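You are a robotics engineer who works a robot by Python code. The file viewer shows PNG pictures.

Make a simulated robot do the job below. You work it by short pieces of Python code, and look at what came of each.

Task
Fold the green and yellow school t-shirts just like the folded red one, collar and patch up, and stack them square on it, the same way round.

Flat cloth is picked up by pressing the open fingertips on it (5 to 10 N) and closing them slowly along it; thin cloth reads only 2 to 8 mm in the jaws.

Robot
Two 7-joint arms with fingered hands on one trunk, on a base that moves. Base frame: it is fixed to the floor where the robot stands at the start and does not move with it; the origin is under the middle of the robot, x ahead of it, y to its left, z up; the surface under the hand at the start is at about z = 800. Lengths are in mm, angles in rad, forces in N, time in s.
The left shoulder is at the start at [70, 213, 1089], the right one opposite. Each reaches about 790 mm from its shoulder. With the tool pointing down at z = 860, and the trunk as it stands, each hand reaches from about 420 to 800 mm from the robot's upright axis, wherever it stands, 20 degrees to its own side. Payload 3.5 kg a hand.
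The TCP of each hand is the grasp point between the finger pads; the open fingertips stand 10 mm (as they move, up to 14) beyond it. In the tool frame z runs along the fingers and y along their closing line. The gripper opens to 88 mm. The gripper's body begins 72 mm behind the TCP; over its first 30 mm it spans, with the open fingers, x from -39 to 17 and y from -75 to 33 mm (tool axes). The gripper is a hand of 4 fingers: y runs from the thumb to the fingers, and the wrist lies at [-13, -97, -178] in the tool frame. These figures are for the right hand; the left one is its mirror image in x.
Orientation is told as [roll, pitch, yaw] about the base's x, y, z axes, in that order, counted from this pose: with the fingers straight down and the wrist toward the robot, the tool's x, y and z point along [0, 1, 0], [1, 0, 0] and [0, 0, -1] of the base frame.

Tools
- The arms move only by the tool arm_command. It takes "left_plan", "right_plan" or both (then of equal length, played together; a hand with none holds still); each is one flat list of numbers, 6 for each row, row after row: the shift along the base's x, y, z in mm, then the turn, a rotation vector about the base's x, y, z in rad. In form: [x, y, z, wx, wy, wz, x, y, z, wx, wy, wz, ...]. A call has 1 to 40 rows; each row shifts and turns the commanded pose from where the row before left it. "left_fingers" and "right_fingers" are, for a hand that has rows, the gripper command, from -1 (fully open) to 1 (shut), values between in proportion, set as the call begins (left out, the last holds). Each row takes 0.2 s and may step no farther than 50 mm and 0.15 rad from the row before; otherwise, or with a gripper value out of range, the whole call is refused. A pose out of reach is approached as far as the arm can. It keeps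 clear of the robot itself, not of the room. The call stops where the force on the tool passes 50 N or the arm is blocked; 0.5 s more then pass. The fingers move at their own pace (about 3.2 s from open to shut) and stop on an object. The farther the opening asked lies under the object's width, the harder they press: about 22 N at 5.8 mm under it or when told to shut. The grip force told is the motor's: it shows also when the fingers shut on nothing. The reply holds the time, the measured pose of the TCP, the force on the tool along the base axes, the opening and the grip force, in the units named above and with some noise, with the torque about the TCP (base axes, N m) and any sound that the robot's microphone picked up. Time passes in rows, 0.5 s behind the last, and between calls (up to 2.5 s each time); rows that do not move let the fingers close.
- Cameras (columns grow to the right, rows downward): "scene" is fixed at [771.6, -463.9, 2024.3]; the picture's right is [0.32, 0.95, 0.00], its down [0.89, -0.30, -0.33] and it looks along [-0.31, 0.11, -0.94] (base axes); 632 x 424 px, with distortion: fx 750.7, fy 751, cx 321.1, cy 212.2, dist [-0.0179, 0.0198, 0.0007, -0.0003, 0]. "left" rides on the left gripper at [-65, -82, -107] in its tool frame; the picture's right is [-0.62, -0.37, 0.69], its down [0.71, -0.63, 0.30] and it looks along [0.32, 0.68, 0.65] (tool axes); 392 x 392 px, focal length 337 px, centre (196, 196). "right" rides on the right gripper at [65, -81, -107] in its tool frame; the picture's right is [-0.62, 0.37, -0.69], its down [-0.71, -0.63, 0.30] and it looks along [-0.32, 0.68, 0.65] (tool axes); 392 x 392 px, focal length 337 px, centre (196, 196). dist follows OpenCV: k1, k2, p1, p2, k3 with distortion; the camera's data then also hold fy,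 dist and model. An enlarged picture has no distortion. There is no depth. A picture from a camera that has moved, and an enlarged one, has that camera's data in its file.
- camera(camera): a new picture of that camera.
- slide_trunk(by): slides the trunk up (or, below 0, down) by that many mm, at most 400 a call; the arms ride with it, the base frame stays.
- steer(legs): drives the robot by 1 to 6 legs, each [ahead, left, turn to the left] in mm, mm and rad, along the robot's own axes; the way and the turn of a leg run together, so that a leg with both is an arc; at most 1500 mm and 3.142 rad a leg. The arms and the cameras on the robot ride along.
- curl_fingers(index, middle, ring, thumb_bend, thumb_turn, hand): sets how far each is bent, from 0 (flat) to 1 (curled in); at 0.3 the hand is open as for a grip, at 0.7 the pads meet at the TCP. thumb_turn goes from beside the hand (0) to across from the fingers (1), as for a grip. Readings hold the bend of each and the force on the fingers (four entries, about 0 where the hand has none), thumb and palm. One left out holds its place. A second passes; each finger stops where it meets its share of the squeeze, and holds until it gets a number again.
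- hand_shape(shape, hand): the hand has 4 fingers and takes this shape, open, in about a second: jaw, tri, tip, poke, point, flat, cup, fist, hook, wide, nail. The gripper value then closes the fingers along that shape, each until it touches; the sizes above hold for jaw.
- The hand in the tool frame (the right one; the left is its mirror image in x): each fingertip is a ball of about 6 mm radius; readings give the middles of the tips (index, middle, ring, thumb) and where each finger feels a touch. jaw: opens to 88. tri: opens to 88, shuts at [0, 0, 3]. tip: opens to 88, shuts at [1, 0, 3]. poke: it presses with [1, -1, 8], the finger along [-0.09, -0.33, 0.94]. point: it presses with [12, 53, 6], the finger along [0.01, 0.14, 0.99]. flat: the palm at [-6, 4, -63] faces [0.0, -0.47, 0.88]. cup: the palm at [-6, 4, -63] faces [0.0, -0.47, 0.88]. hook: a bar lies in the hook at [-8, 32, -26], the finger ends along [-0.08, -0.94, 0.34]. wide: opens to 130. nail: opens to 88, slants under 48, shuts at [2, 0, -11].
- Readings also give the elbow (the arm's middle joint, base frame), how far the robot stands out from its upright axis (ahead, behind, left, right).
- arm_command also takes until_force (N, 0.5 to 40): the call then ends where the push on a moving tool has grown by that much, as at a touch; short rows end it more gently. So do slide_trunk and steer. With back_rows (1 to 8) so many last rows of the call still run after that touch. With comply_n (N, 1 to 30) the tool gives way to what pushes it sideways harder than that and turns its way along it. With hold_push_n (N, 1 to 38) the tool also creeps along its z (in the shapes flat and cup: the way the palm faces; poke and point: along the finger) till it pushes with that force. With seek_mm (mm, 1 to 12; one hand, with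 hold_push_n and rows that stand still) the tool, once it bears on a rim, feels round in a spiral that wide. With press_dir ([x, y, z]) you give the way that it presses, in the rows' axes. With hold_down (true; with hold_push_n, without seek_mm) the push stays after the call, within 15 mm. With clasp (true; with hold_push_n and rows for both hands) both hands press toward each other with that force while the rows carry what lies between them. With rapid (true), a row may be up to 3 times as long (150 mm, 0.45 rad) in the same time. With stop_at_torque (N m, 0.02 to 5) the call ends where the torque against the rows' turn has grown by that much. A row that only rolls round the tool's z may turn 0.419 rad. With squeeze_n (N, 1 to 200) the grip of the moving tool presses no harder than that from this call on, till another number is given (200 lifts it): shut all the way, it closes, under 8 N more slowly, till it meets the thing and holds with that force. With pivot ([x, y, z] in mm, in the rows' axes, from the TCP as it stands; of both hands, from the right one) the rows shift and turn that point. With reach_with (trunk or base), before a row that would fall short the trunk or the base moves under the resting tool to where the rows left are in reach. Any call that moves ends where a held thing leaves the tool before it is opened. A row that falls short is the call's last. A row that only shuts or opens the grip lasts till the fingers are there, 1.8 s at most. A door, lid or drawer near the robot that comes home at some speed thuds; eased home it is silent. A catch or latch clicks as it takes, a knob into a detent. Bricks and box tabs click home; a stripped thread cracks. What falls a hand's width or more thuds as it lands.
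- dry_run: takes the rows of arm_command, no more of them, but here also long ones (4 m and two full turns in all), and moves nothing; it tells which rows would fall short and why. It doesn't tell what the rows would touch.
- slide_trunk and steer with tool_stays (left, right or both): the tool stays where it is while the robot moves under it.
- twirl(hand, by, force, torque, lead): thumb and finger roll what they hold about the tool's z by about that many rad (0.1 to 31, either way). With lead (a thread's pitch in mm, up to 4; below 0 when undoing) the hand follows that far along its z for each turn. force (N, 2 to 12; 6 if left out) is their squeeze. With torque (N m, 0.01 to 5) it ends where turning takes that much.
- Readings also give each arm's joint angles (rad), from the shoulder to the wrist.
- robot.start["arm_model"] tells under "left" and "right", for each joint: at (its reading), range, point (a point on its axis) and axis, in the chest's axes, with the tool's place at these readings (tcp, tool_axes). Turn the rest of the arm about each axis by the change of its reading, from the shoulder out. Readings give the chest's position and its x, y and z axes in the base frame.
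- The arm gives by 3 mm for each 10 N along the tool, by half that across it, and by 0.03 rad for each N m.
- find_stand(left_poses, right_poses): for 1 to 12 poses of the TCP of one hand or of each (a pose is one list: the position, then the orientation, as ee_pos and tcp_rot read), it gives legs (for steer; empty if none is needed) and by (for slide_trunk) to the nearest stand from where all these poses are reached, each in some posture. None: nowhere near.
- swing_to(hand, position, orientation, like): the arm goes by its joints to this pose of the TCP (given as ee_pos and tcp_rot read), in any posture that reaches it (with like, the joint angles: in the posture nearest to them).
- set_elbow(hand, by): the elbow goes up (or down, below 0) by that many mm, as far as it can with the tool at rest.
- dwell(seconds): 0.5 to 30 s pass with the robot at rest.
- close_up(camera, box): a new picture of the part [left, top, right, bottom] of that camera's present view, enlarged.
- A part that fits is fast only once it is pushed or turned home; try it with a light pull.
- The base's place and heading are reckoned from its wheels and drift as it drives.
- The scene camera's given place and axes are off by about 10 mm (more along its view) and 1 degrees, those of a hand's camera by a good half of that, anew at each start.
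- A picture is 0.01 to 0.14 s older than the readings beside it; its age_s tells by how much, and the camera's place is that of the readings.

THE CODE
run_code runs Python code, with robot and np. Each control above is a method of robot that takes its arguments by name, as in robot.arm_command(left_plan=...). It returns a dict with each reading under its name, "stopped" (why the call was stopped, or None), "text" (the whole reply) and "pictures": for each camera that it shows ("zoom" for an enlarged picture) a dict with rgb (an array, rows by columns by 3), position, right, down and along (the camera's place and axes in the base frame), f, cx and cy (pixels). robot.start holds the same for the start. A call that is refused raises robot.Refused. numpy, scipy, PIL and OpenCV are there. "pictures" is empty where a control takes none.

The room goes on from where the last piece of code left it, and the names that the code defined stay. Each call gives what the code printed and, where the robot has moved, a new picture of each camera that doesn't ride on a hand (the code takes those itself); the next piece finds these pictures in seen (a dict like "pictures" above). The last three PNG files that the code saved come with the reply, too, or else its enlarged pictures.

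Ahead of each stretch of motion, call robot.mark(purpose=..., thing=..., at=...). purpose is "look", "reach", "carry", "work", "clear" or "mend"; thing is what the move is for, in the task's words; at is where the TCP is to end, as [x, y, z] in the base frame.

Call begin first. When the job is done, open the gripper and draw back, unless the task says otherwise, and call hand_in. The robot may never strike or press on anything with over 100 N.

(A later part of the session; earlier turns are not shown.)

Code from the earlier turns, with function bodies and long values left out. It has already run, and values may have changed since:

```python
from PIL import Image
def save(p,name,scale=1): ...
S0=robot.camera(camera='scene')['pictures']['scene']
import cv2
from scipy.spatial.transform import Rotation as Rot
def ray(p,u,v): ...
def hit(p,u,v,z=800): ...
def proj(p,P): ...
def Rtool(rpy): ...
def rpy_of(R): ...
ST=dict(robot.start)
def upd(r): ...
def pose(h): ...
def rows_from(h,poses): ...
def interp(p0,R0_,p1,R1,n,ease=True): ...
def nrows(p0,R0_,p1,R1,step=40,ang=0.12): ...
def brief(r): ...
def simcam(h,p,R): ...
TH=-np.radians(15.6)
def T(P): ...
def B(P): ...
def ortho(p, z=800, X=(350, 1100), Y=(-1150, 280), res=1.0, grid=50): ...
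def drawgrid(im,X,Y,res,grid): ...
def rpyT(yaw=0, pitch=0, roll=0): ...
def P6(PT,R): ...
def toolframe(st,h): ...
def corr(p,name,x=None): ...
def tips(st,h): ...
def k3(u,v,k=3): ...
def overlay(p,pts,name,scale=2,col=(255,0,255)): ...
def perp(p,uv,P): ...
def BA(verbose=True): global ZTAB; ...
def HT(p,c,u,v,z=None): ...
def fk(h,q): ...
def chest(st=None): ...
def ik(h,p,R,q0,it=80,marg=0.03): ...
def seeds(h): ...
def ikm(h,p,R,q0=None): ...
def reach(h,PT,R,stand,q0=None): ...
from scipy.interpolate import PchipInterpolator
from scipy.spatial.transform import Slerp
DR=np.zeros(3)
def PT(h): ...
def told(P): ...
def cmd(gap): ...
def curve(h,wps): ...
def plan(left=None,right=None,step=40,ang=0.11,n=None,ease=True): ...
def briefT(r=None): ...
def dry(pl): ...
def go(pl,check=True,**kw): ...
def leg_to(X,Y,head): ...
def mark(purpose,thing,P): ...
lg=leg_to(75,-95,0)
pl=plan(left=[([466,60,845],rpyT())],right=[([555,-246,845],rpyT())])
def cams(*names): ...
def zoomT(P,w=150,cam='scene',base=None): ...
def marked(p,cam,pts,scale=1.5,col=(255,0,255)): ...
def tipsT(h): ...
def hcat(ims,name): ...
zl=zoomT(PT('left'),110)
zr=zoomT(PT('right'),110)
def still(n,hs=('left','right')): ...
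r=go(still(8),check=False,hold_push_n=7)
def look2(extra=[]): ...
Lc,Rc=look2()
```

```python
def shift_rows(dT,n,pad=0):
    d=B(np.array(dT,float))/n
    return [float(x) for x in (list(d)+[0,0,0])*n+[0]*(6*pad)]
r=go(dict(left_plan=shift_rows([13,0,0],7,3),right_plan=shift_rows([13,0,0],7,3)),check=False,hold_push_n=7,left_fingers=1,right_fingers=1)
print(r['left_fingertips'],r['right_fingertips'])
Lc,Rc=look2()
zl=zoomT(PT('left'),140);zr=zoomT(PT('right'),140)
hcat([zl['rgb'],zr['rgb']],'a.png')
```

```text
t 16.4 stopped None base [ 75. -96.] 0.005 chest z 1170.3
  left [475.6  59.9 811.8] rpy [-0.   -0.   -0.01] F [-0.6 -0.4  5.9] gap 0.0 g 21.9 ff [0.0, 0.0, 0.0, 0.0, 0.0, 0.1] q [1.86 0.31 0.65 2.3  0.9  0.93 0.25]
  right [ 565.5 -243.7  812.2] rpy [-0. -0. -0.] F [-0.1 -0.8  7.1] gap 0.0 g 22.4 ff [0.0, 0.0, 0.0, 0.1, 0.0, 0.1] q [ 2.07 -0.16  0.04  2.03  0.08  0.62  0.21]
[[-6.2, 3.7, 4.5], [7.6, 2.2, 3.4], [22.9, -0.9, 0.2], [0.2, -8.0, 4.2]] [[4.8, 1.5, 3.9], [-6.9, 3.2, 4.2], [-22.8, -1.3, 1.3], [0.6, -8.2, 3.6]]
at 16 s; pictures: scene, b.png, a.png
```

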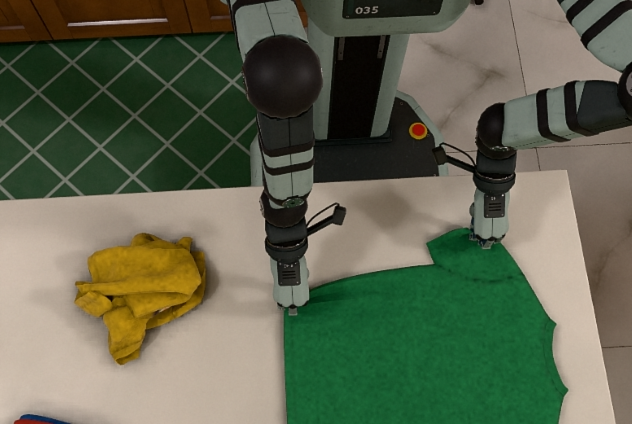

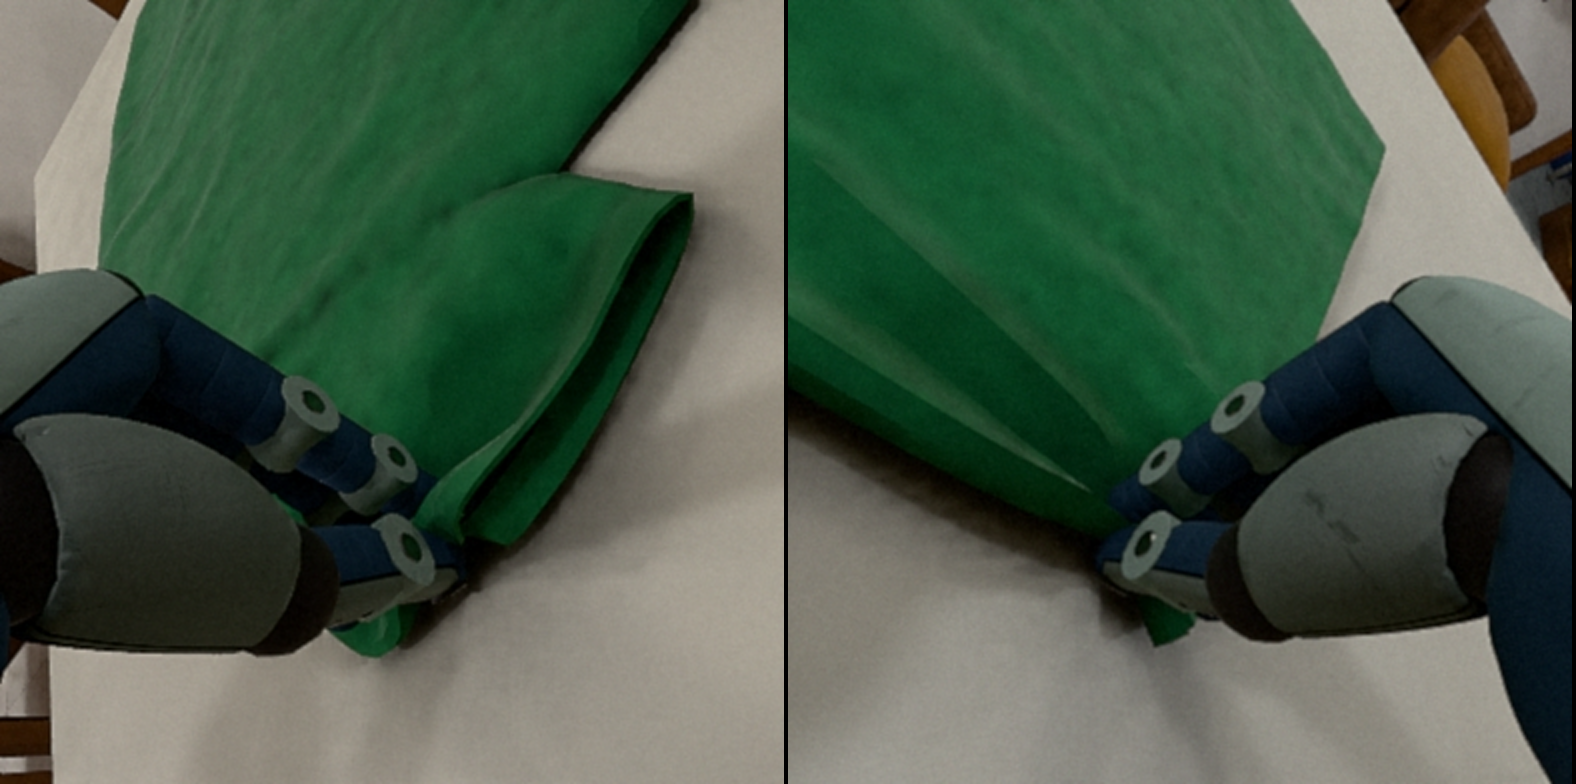

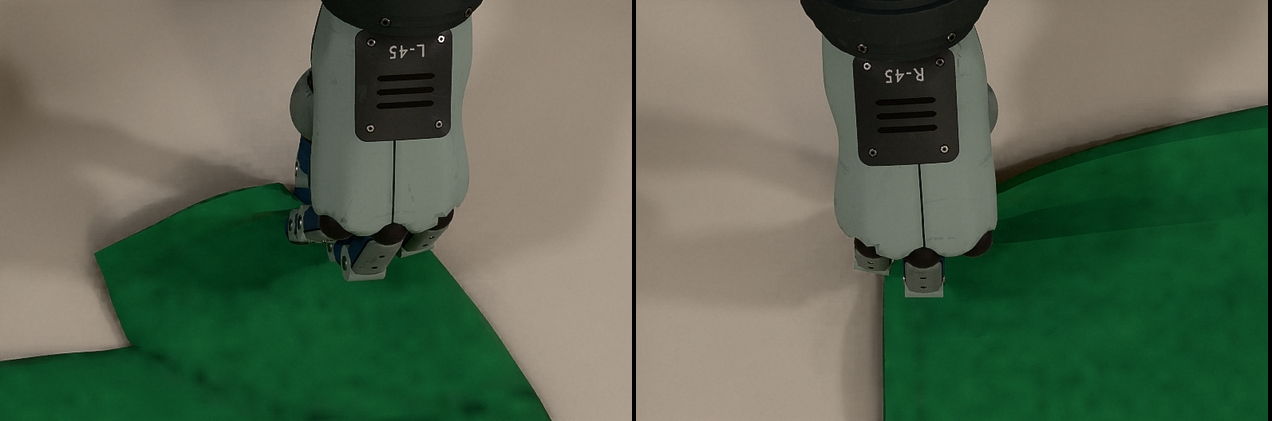

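```python
def top(name='a.png',X=(350,830),Y=(-720,260),z=None,res=0.7,save_=True):
    S=robot.camera(camera='scene')['pictures']['scene']
    im=ortho(corr(S,'scene'),z=806 if z is None else z,X=X,Y=Y,res=res)
    if save_: Image.fromarray(im).save(name)
    return S
print(HT(Rc,'right',*k3(1383-788,150,2)).round())
mark('work','green t-shirt, fold the near side in',[720,60,835])
r=go(plan(left=[([490,60,860],None),([535,60,905],None)],right=[([570,-244,832],None),([582,-244,848],None)],step=22))
Lc,Rc=look2();S=top()
```

```text
[ 839. -270.  805.]
t 18.8 stopped None base [ 75. -96.] 0.005 chest z 1171.2
  left [534.9  59.  901.7] rpy [-0. -0.  0.] F [-0.2  0.2 -0.3] gap 0.0 g 22.4 ff [0.0, 0.0, 0.0, 0.0, 0.1, 0.1] q [2.15 0.41 0.74 2.26 0.9  0.57 0.11]
  right [ 581.4 -243.4  844.6] rpy [ 0.  0. -0.] F [0.  0.  0.4] gap 0.0 g 22.2 ff [0.1, 0.1, 0.0, 0.0, 0.0, 0.0] q [ 2.17 -0.15  0.05  2.04  0.06  0.52  0.19]
at 19 s; pictures: scene, b.png, a.png
```

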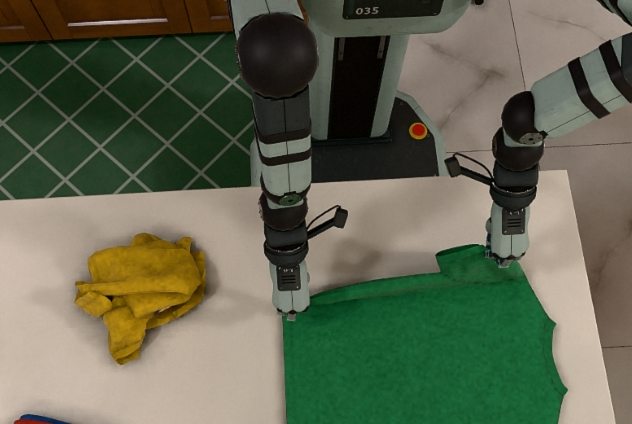

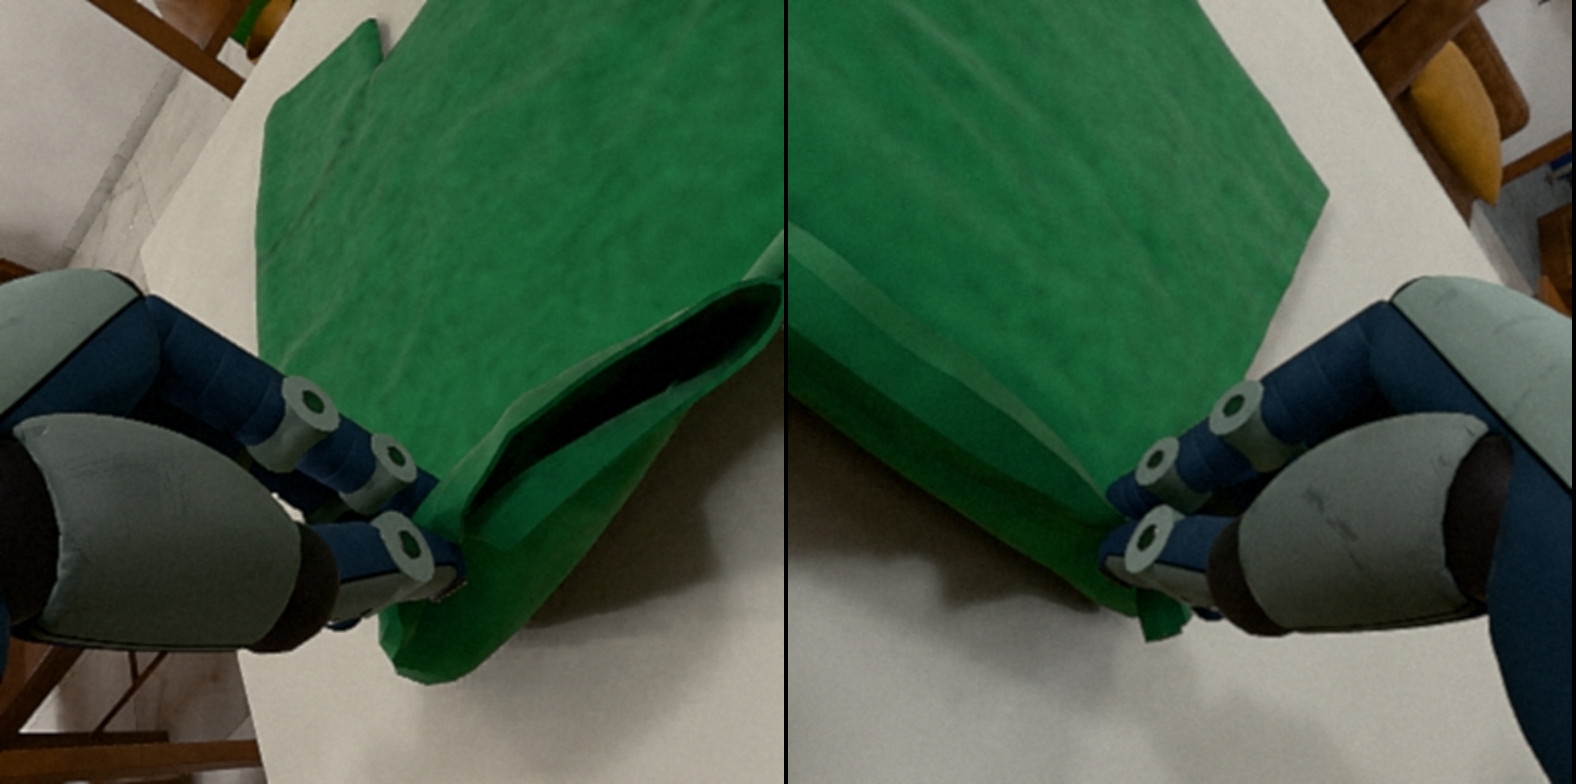

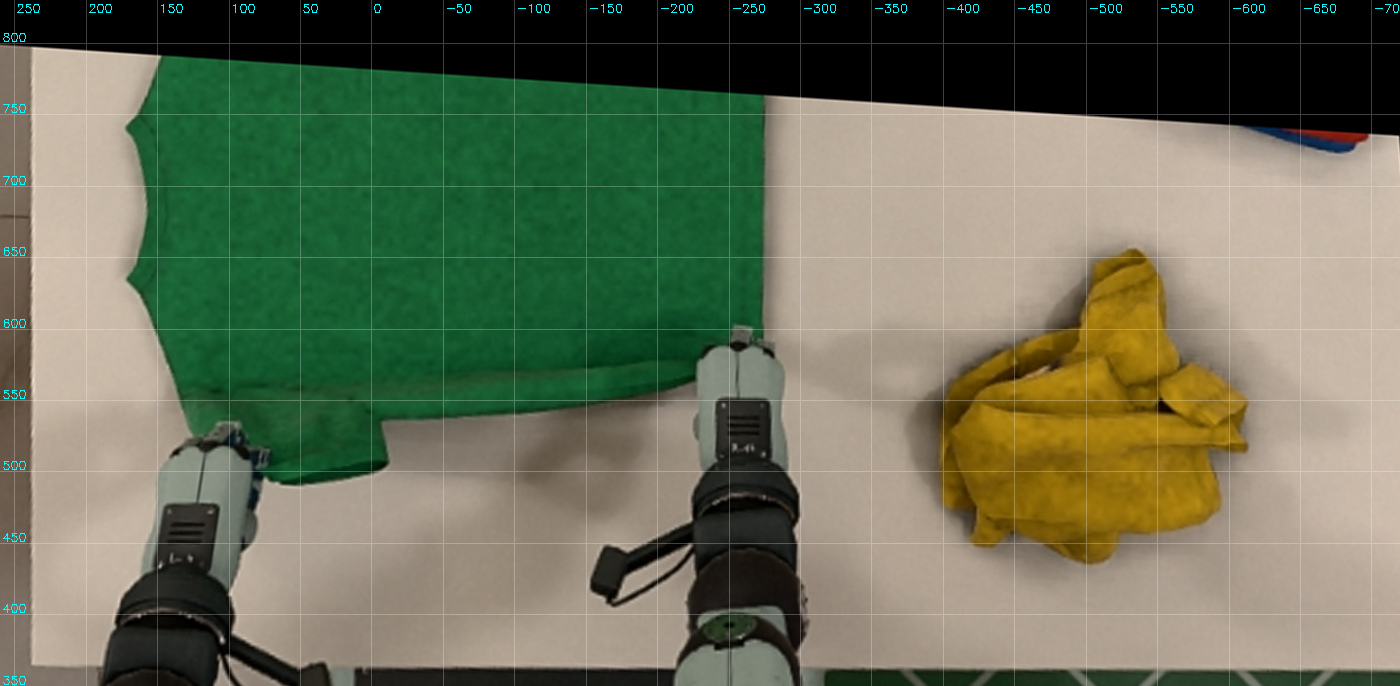

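```python
r=go(plan(left=[([575,60,925],None),([625,60,925],rpyT(pitch=0.15))],right=[([600,-244,858],None),([620,-244,860],rpyT(pitch=0.15))],step=25))
lg=leg_to(225,-95,0);print(lg)
r=upd(robot.steer(legs=[lg],tool_stays='both'));briefT(r)
pl=plan(left=[([680,60,895],rpyT(pitch=0.4)),([718,60,845],rpyT(pitch=0.6))],right=[([640,-244,850],rpyT(pitch=0.4)),([650,-244,832],rpyT(pitch=0.6))],step=25)
print(dry(pl))
Lc,Rc=look2();S=top()
```

```text
t 20.9 stopped None base [ 75. -96.] 0.005 chest z 1171.2
  left [624.5  59.4 925.1] rpy [0.01 0.14 0.  ] F [-0.  -0.2 -0.5] gap 0.0 g 21.3 ff [0.1, 0.0, 0.1, 0.0, 0.0, 0.0] q [ 2.14  0.38  0.76  1.8   0.8   0.12 -0.23]
  right [ 619.8 -244.1  860.6] rpy [-0.    0.15  0.01] F [-0.1  0.4 -0.2] gap 0.0 g 21.9 ff [0.0, 0.0, 0.0, 0.0, 0.0, 0.1] q [ 2.19 -0.11  0.03  1.81  0.01  0.13  0.11]
[149.73177937133917, 0.9110662364979921, -0.005271363311115385]
t 24.9 stopped None base [225. -94.] -0.001 chest z 1170.7
  left [623.6  60.8 924.6] rpy [ 0.    0.15 -0.  ] F [-0.2  0.1 -0.8] gap 0.0 g 22.1 ff [0.1, 0.1, 0.0, 0.0, 0.0, 0.1] q [2.28 0.44 0.8  2.42 0.96 0.36 0.22]
  right [ 620.3 -242.2  860.1] rpy [-0.    0.15  0.01] F [0.3 0.6 0.1] gap 0.0 g 22.2 ff [0.0, 0.1, 0.0, 0.0, 0.0, 0.0] q [ 2.32 -0.17  0.11  2.38  0.07  0.57  0.22]
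True
at 26 s; pictures: scene, b.png, a.png
```

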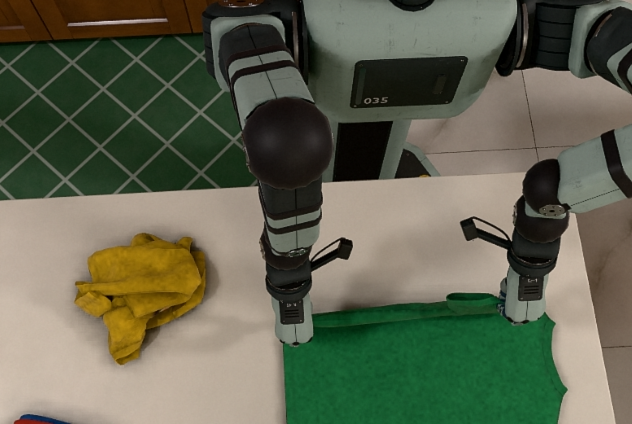

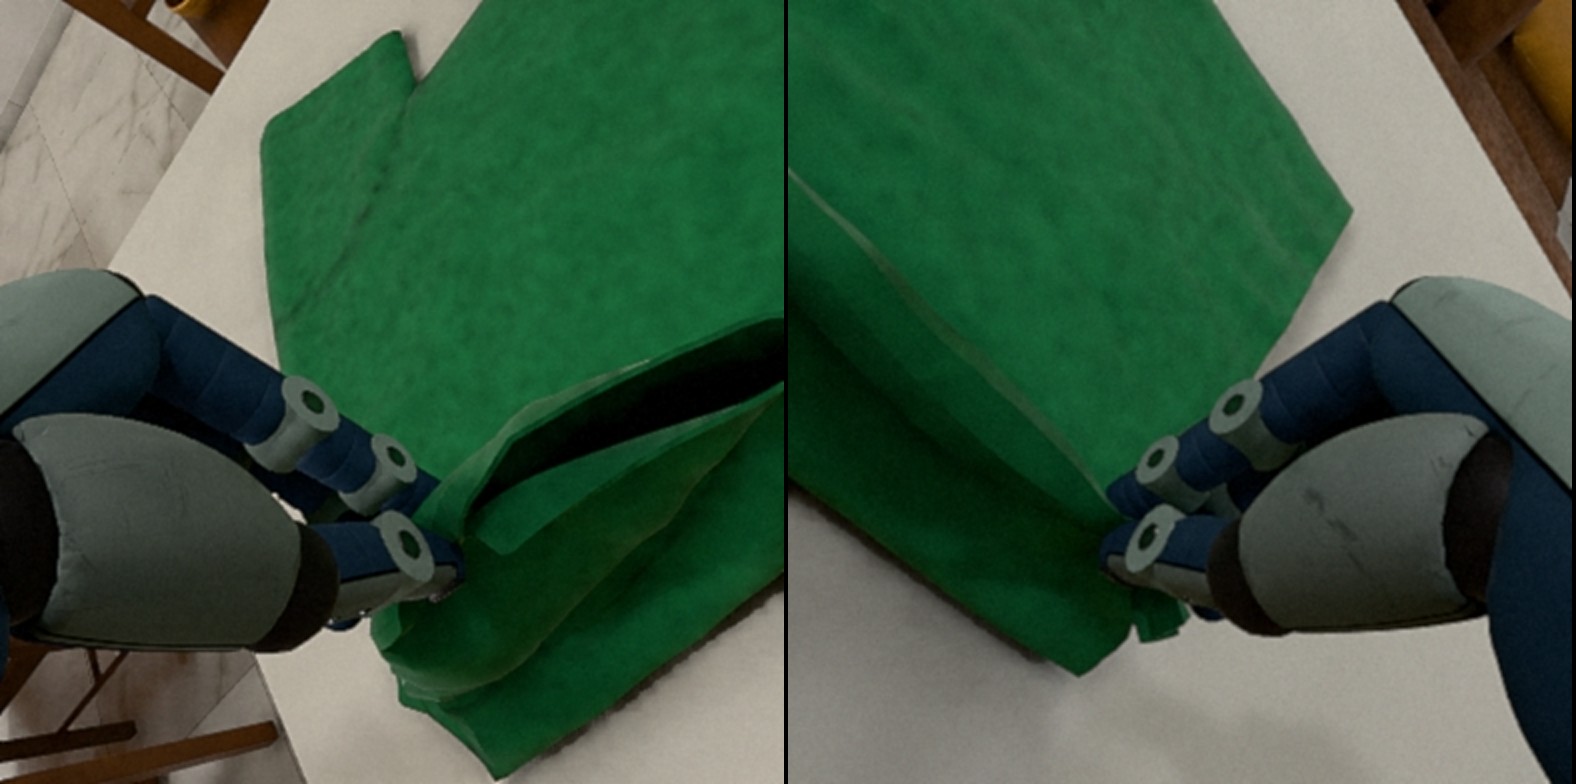

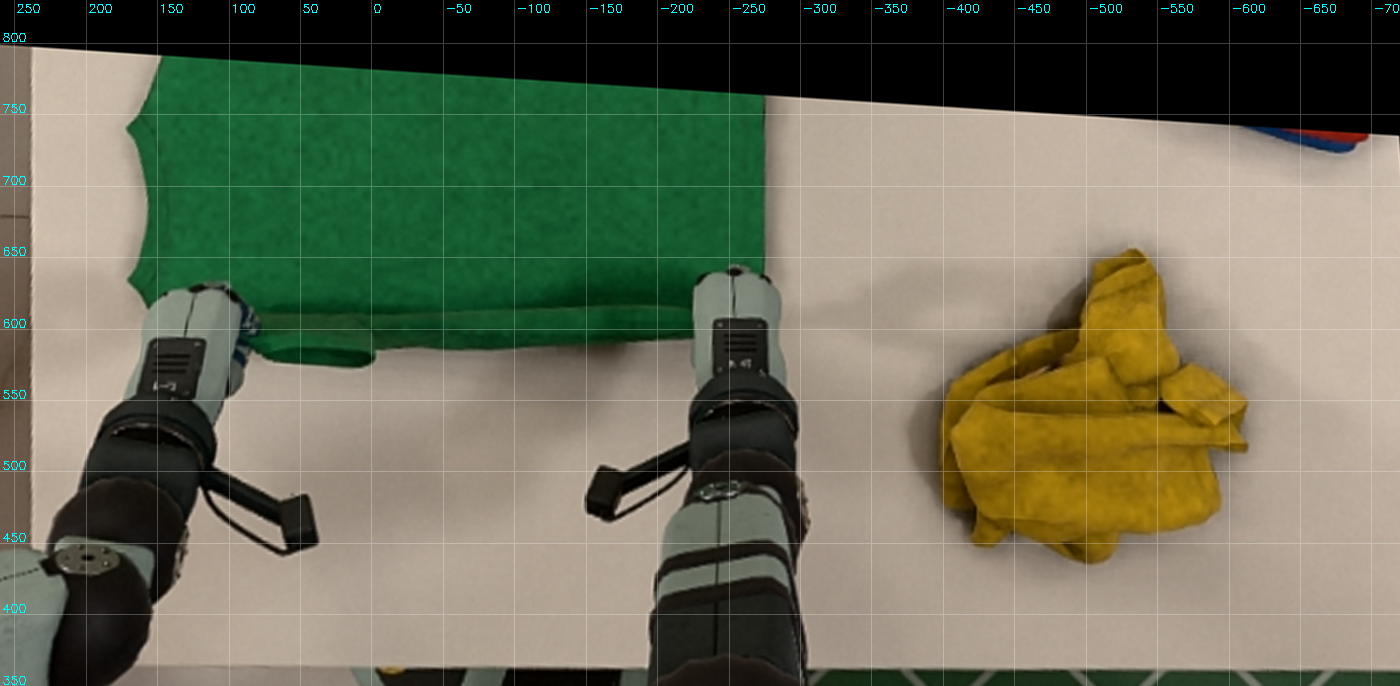

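```python
r=go(plan(left=[([685,60,895],rpyT(pitch=0.4)),([724,60,845],rpyT(pitch=0.6))],right=[([642,-244,852],rpyT(pitch=0.4)),([655,-244,834],rpyT(pitch=0.6))],step=25))
Lc,Rc=look2();S=top()
```

```text
t 28.1 stopped None base [225. -94.] -0.001 chest z 1170.8
  left [724.8  61.3 845.5] rpy [0.   0.59 0.  ] F [-0.5  0.2  0.1] gap 0.0 g 22.1 ff [0.0, 0.0, 0.0, 0.1, 0.1, 0.0] q [ 1.93  0.27  0.71  1.51  0.82 -0.32 -0.33]
  right [ 655.1 -245.   834. ] rpy [-0.   0.6  0. ] F [ 0.2  1.  -0.1] gap 0.0 g 21.6 ff [0.1, 0.0, 0.1, 0.0, 0.0, 0.0] q [ 2.18 -0.08  0.06  1.89 -0.   -0.22  0.1 ]
at 28 s; pictures: scene, b.png, a.png
```

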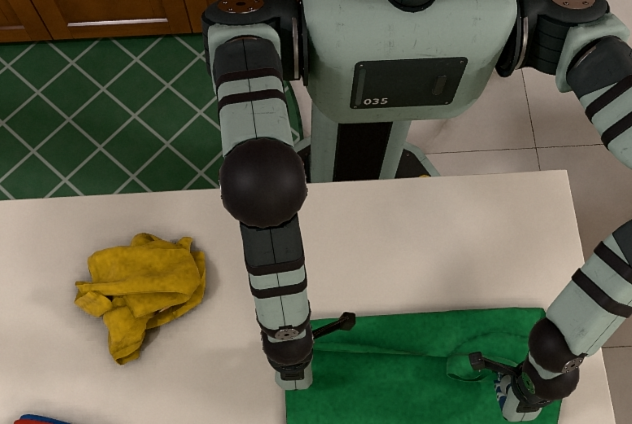

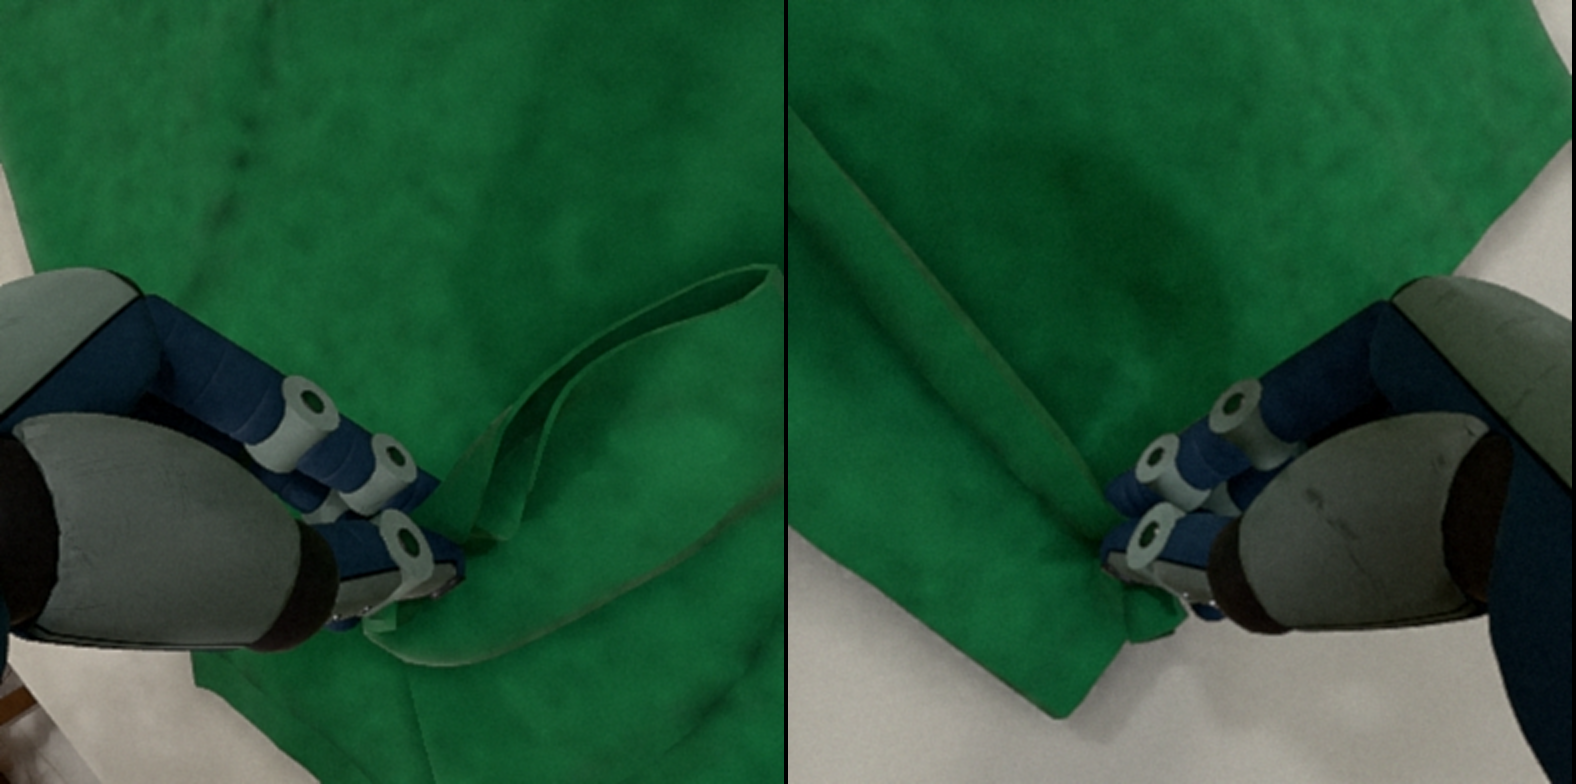

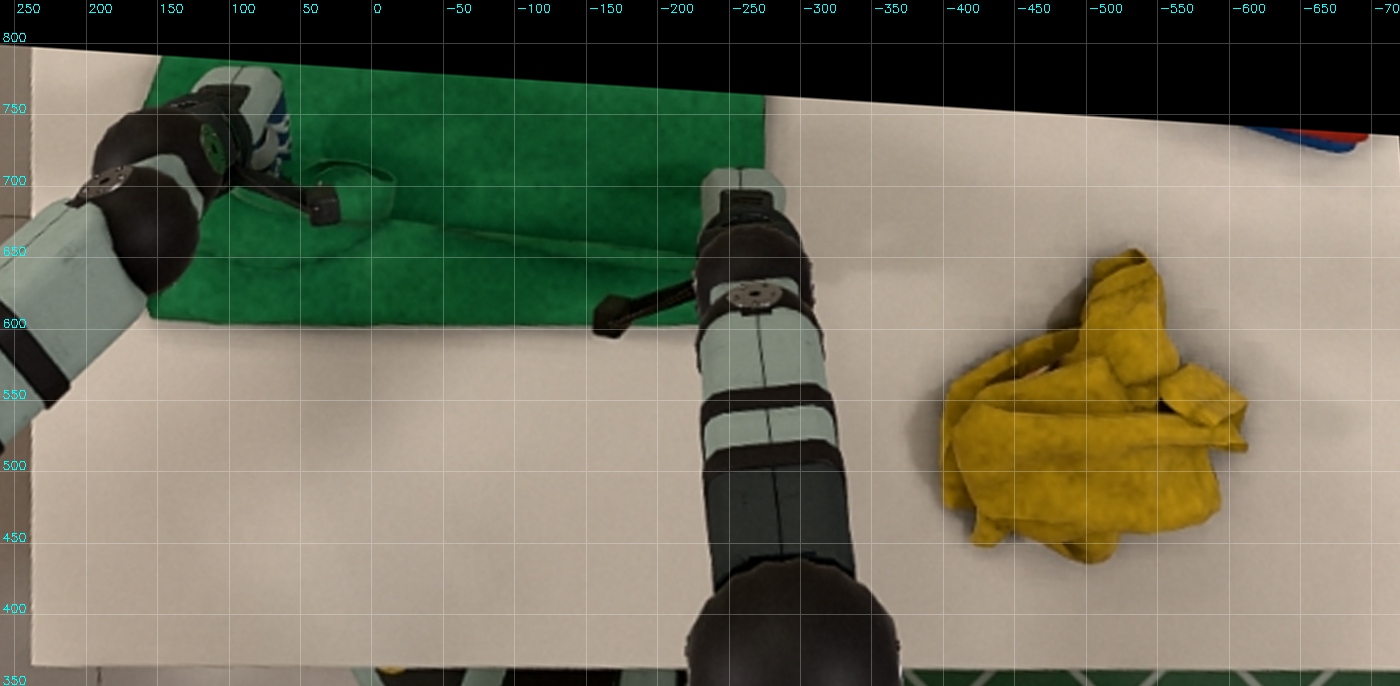

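```python
mark('clear','green t-shirt, near flap',[745,60,838])
r=go(plan(left=[([742,60,838],None)],right=[([671,-244,834],None)],n=7,ease=False),left_fingers=cmd(36),right_fingers=cmd(36))
Lc,Rc=look2();S=top()
```

```text
t 30.6 stopped None base [225. -94.] -0.001 chest z 1170.8
  left [741.6  60.2 837.7] rpy [ 0.   0.6 -0. ] F [-0.4 -0.  -0.3] gap 36.1 g 0.1 ff [0.0, 0.0, 0.0, 0.0, 0.1, 0.0] q [ 1.89  0.23  0.69  1.4   0.8  -0.37 -0.37]
  right [ 670.5 -242.8  834.3] rpy [-0.   0.6  0. ] F [-0.1  0.6  0. ] gap 36.6 g 0.0 ff [0.0, 0.0, 0.1, 0.1, 0.0, 0.0] q [ 2.16 -0.09  0.06  1.83  0.   -0.27  0.1 ]
at 31 s; pictures: scene, b.png, a.png
```

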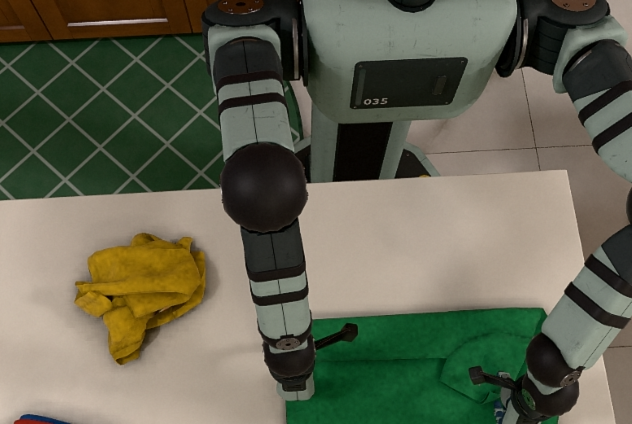

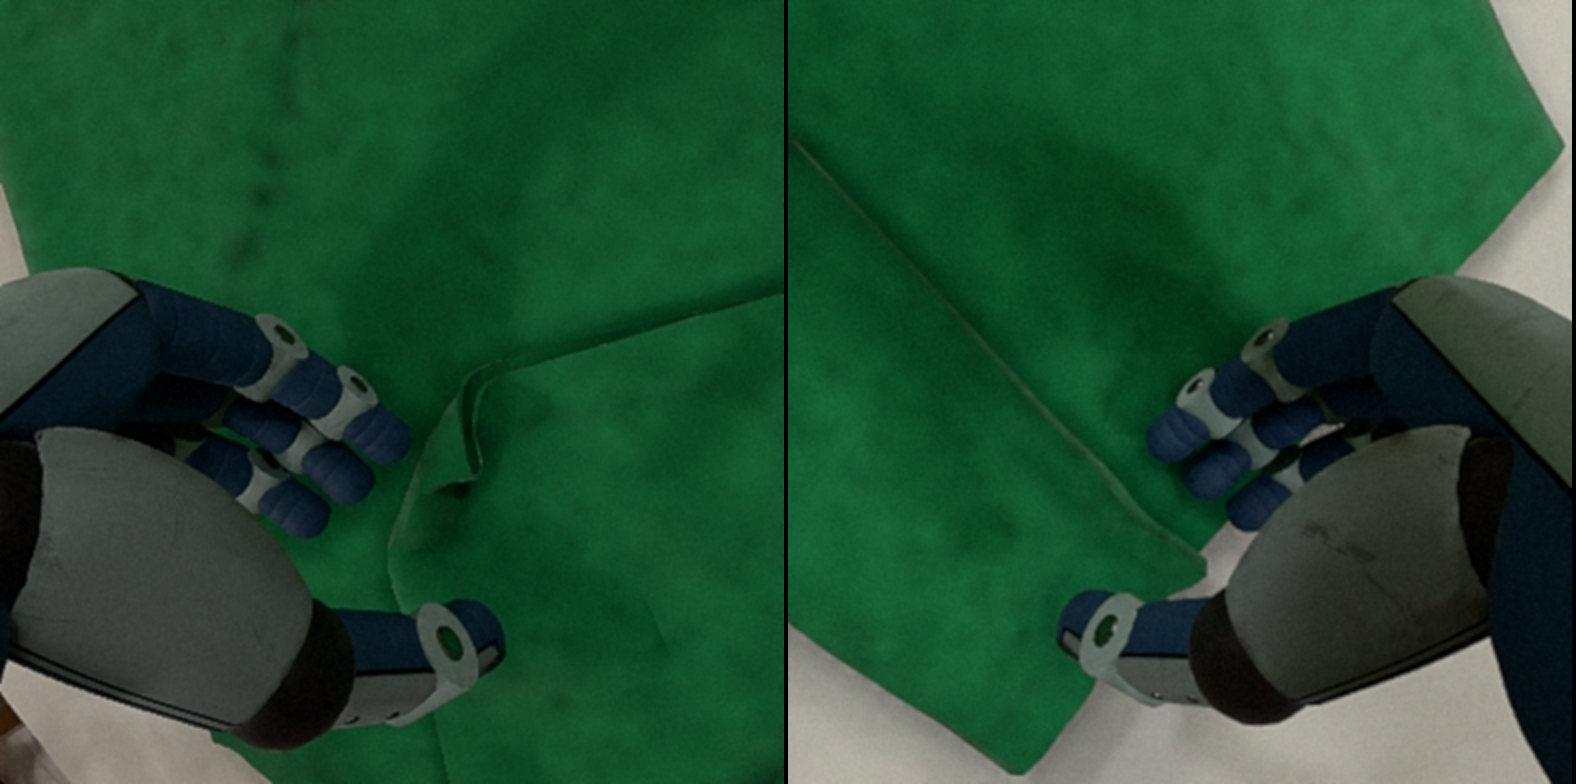

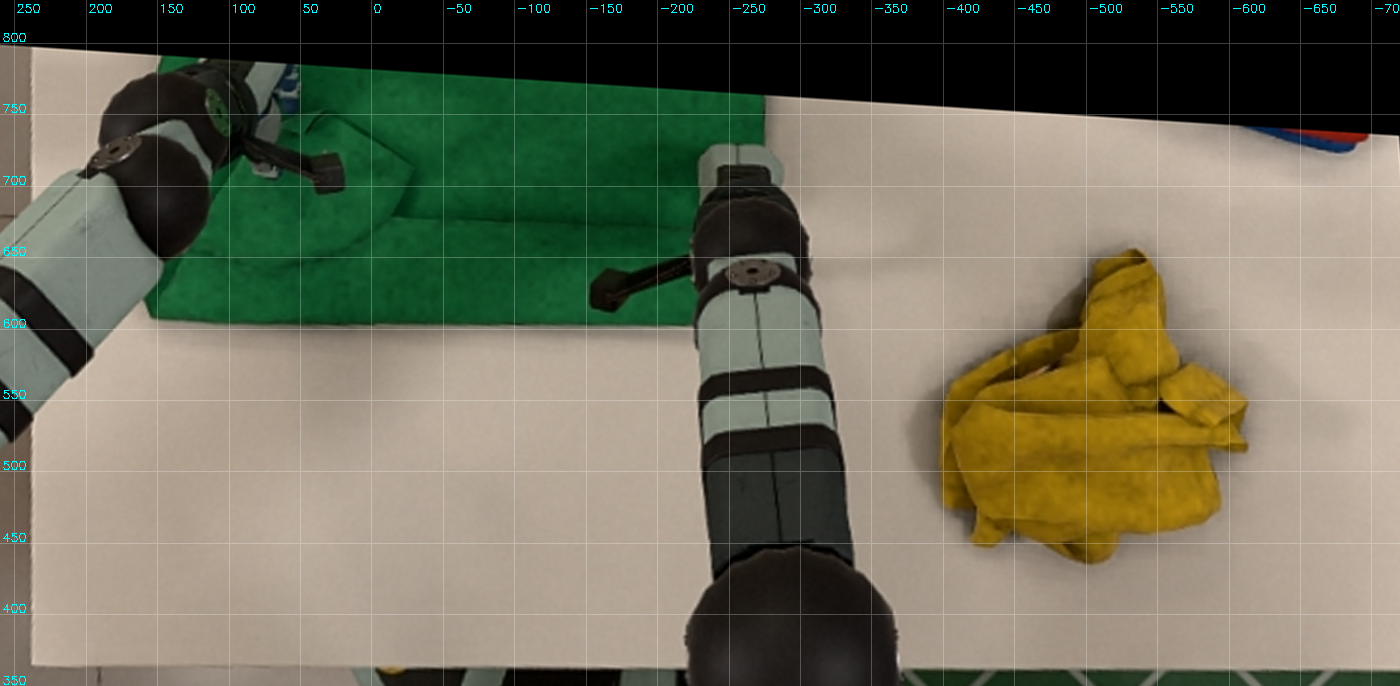

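```python
mark('reach','green t-shirt, far sleeve and hem corner',[930,58,812])
r=go(plan(left=[([800,60,860],rpyT(pitch=0.35)),([925,58,850],rpyT())],right=[([730,-244,860],rpyT(pitch=0.35)),([826,-243,850],rpyT())],step=35))
Lc,Rc=look2([[955,62,806],[850,-268,806]]);S=top()
```

```text
t 32.6 stopped None base [225. -94.] -0.001 chest z 1170.8
  left [923.9  57.3 850.2] rpy [ 0. -0.  0.] F [ 0.   0.3 -0.3] gap 36.1 g 0.0 ff [0.0, 0.1, 0.0, 0.0, 0.0, 0.1] q [ 1.74  0.13  0.65  0.99  0.52 -0.01 -0.46]
  right [ 826.  -243.2  849.7] rpy [ 0.  0. -0.] F [ 0.  -0.1  0.2] gap 36.6 g 0.1 ff [0.0, 0.0, 0.1, 0.0, 0.0, 0.0] q [ 2.08 -0.1   0.03  1.64  0.04  0.22  0.12]
at 33 s; pictures: scene, b.png, a.png
```

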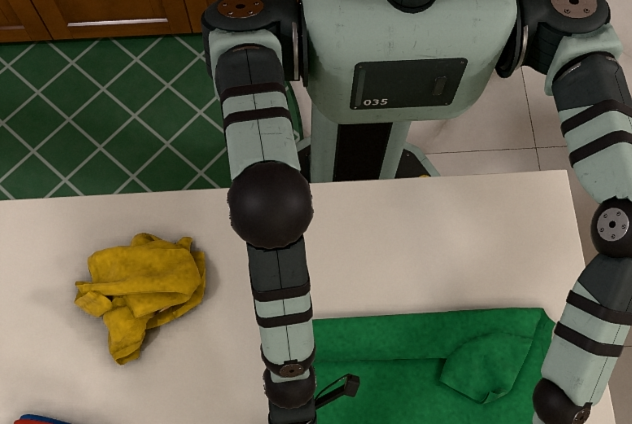

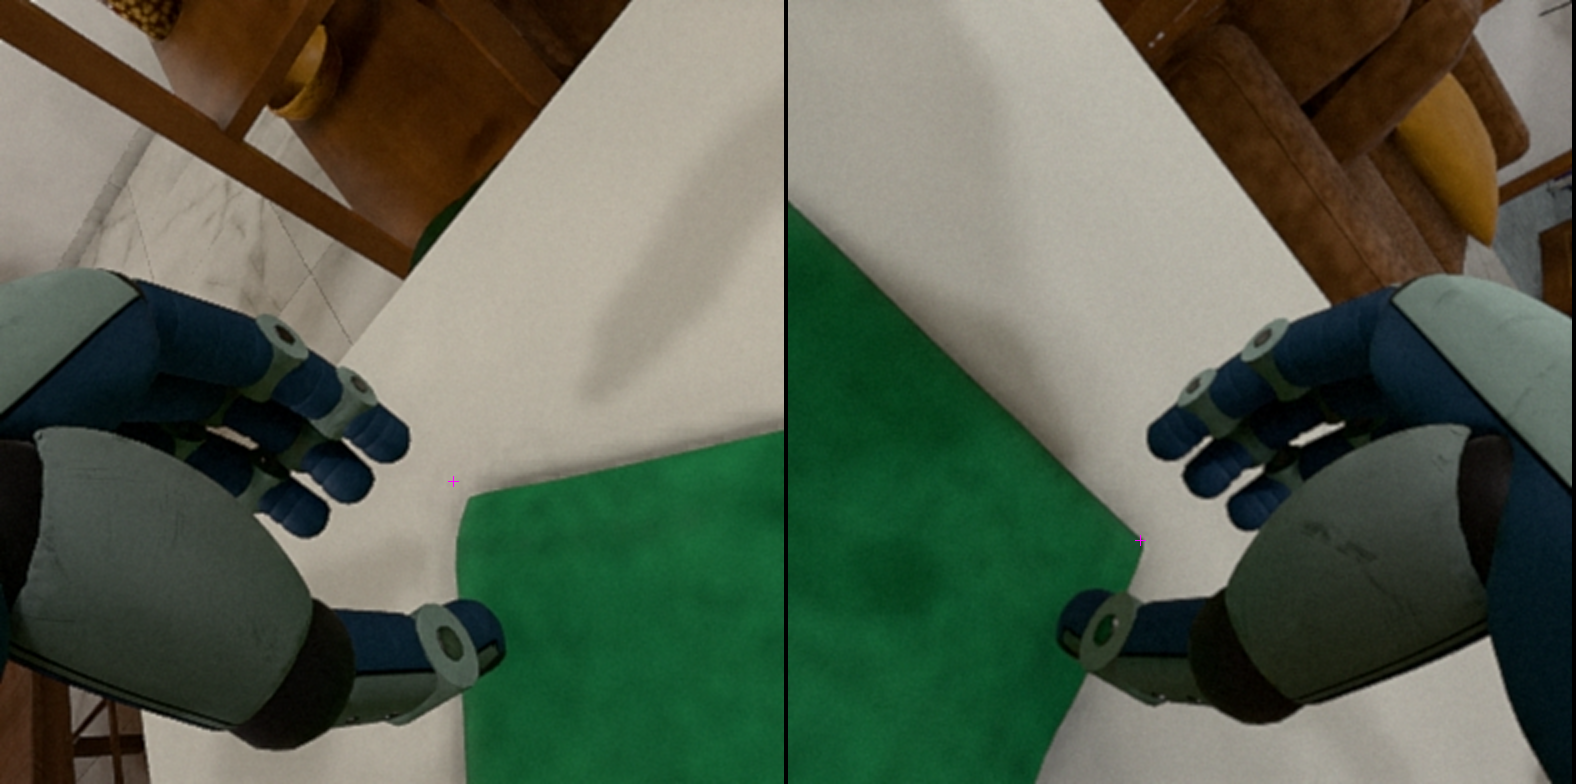

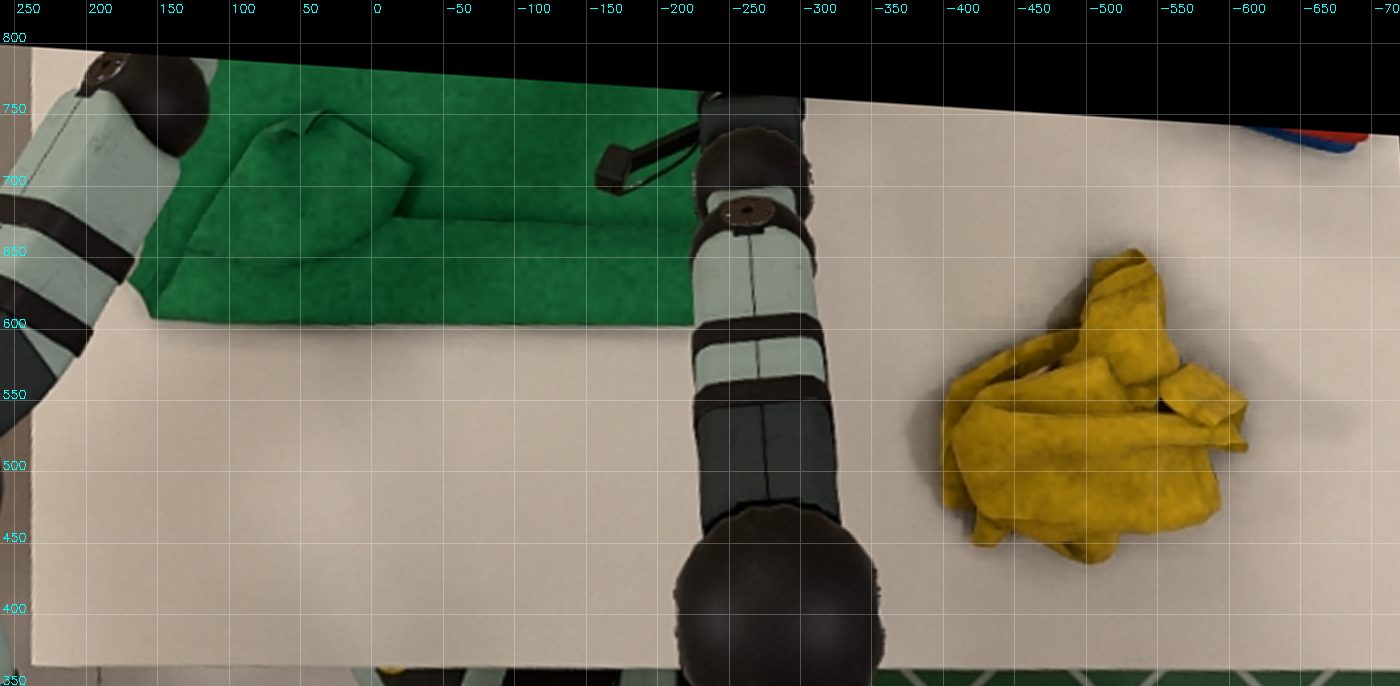

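```python
print(HT(Lc,'left',*k3(470,497,2),z=807).round(),HT(Rc,'right',*k3(1144-788,546,2),z=806).round())
r=go(plan(left=[([925,55,818],rpyT())],right=[([828,-243,818],rpyT())],step=15),check=False)
r=go(still(7),check=False,hold_push_n=7)
r=go(dict(left_plan=shift_rows([-16,0,0],5,5),right_plan=shift_rows([-16,0,0],5,5)),check=False,hold_push_n=7,left_fingers=1,right_fingers=1)
print(r['left_fingertips'],r['right_fingertips'])
Lc,Rc=look2();S=top()
```

```text
[946.  60. 807.] [ 849. -270.  806.]
t 34.2 stopped None base [225. -94.] -0.001 chest z 1170.7
  left [926.   55.4 818.1] rpy [-0.  0.  0.] F [ 0.1  0.4 -0.2] gap 36.1 g 0.0 ff [0.0, 0.0, 0.1, 0.1, 0.1, 0.1] q [ 1.65  0.1   0.64  0.89  0.48 -0.02 -0.47]
  right [ 828.  -242.7  818.1] rpy [ 0. -0. -0.] F [ 0.3 -0.   0.6] gap 36.6 g 0.1 ff [0.0, 0.0, 0.1, 0.0, 0.0, 0.0] q [ 1.98 -0.11  0.02  1.57  0.04  0.26  0.12]
t 35.9 stopped None base [225. -94.] -0.001 chest z 1171.0
  left [926.2  55.9 810.2] rpy [-0.  0.  0.] F [-0.5 -0.5  7.4] gap 36.8 g 0.2 ff [0.0, 0.0, 0.0, 0.0, 0.1, 0.1] q [ 1.62  0.08  0.63  0.84  0.46 -0.04 -0.48]
  right [ 828.3 -242.9  811.5] rpy [ 0.01 -0.   -0.  ] F [-0.3  0.3  7.5] gap 36.8 g 0.1 ff [0.1, 0.0, 0.0, 0.0, 0.0, 0.0] q [ 1.95 -0.11  0.02  1.54  0.04  0.26  0.12]
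t 38.4 stopped None base [225. -94.] -0.001 chest z 1171.0
  left [910.4  55.6 810.9] rpy [-0. -0.  0.] F [-1.6  0.3  8.4] gap 0.0 g 22.4 ff [0.0, 0.0, 0.1, 0.0, 0.0, 0.0] q [ 1.67  0.13  0.63  0.99  0.47  0.05 -0.45]
  right [ 811.6 -242.7  812.2] rpy [ 0. -0. -0.] F [-0.5 -0.5  7.1] gap 0.0 g 22.4 ff [0.0, 0.1, 0.1, 0.0, 0.0, 0.1] q [ 1.98 -0.11  0.03  1.63  0.05  0.31  0.13]
[[-5.8, 2.1, 3.6], [8.0, 2.4, 4.1], [23.1, -2.0, 1.4], [0.0, -9.3, 2.7]] [[5.0, 2.6, 4.5], [-7.2, 3.4, 3.9], [-22.7, -0.5, 0.0], [-0.2, -7.8, 3.0]]
at 40 s; pictures: scene, b.png, a.png
```

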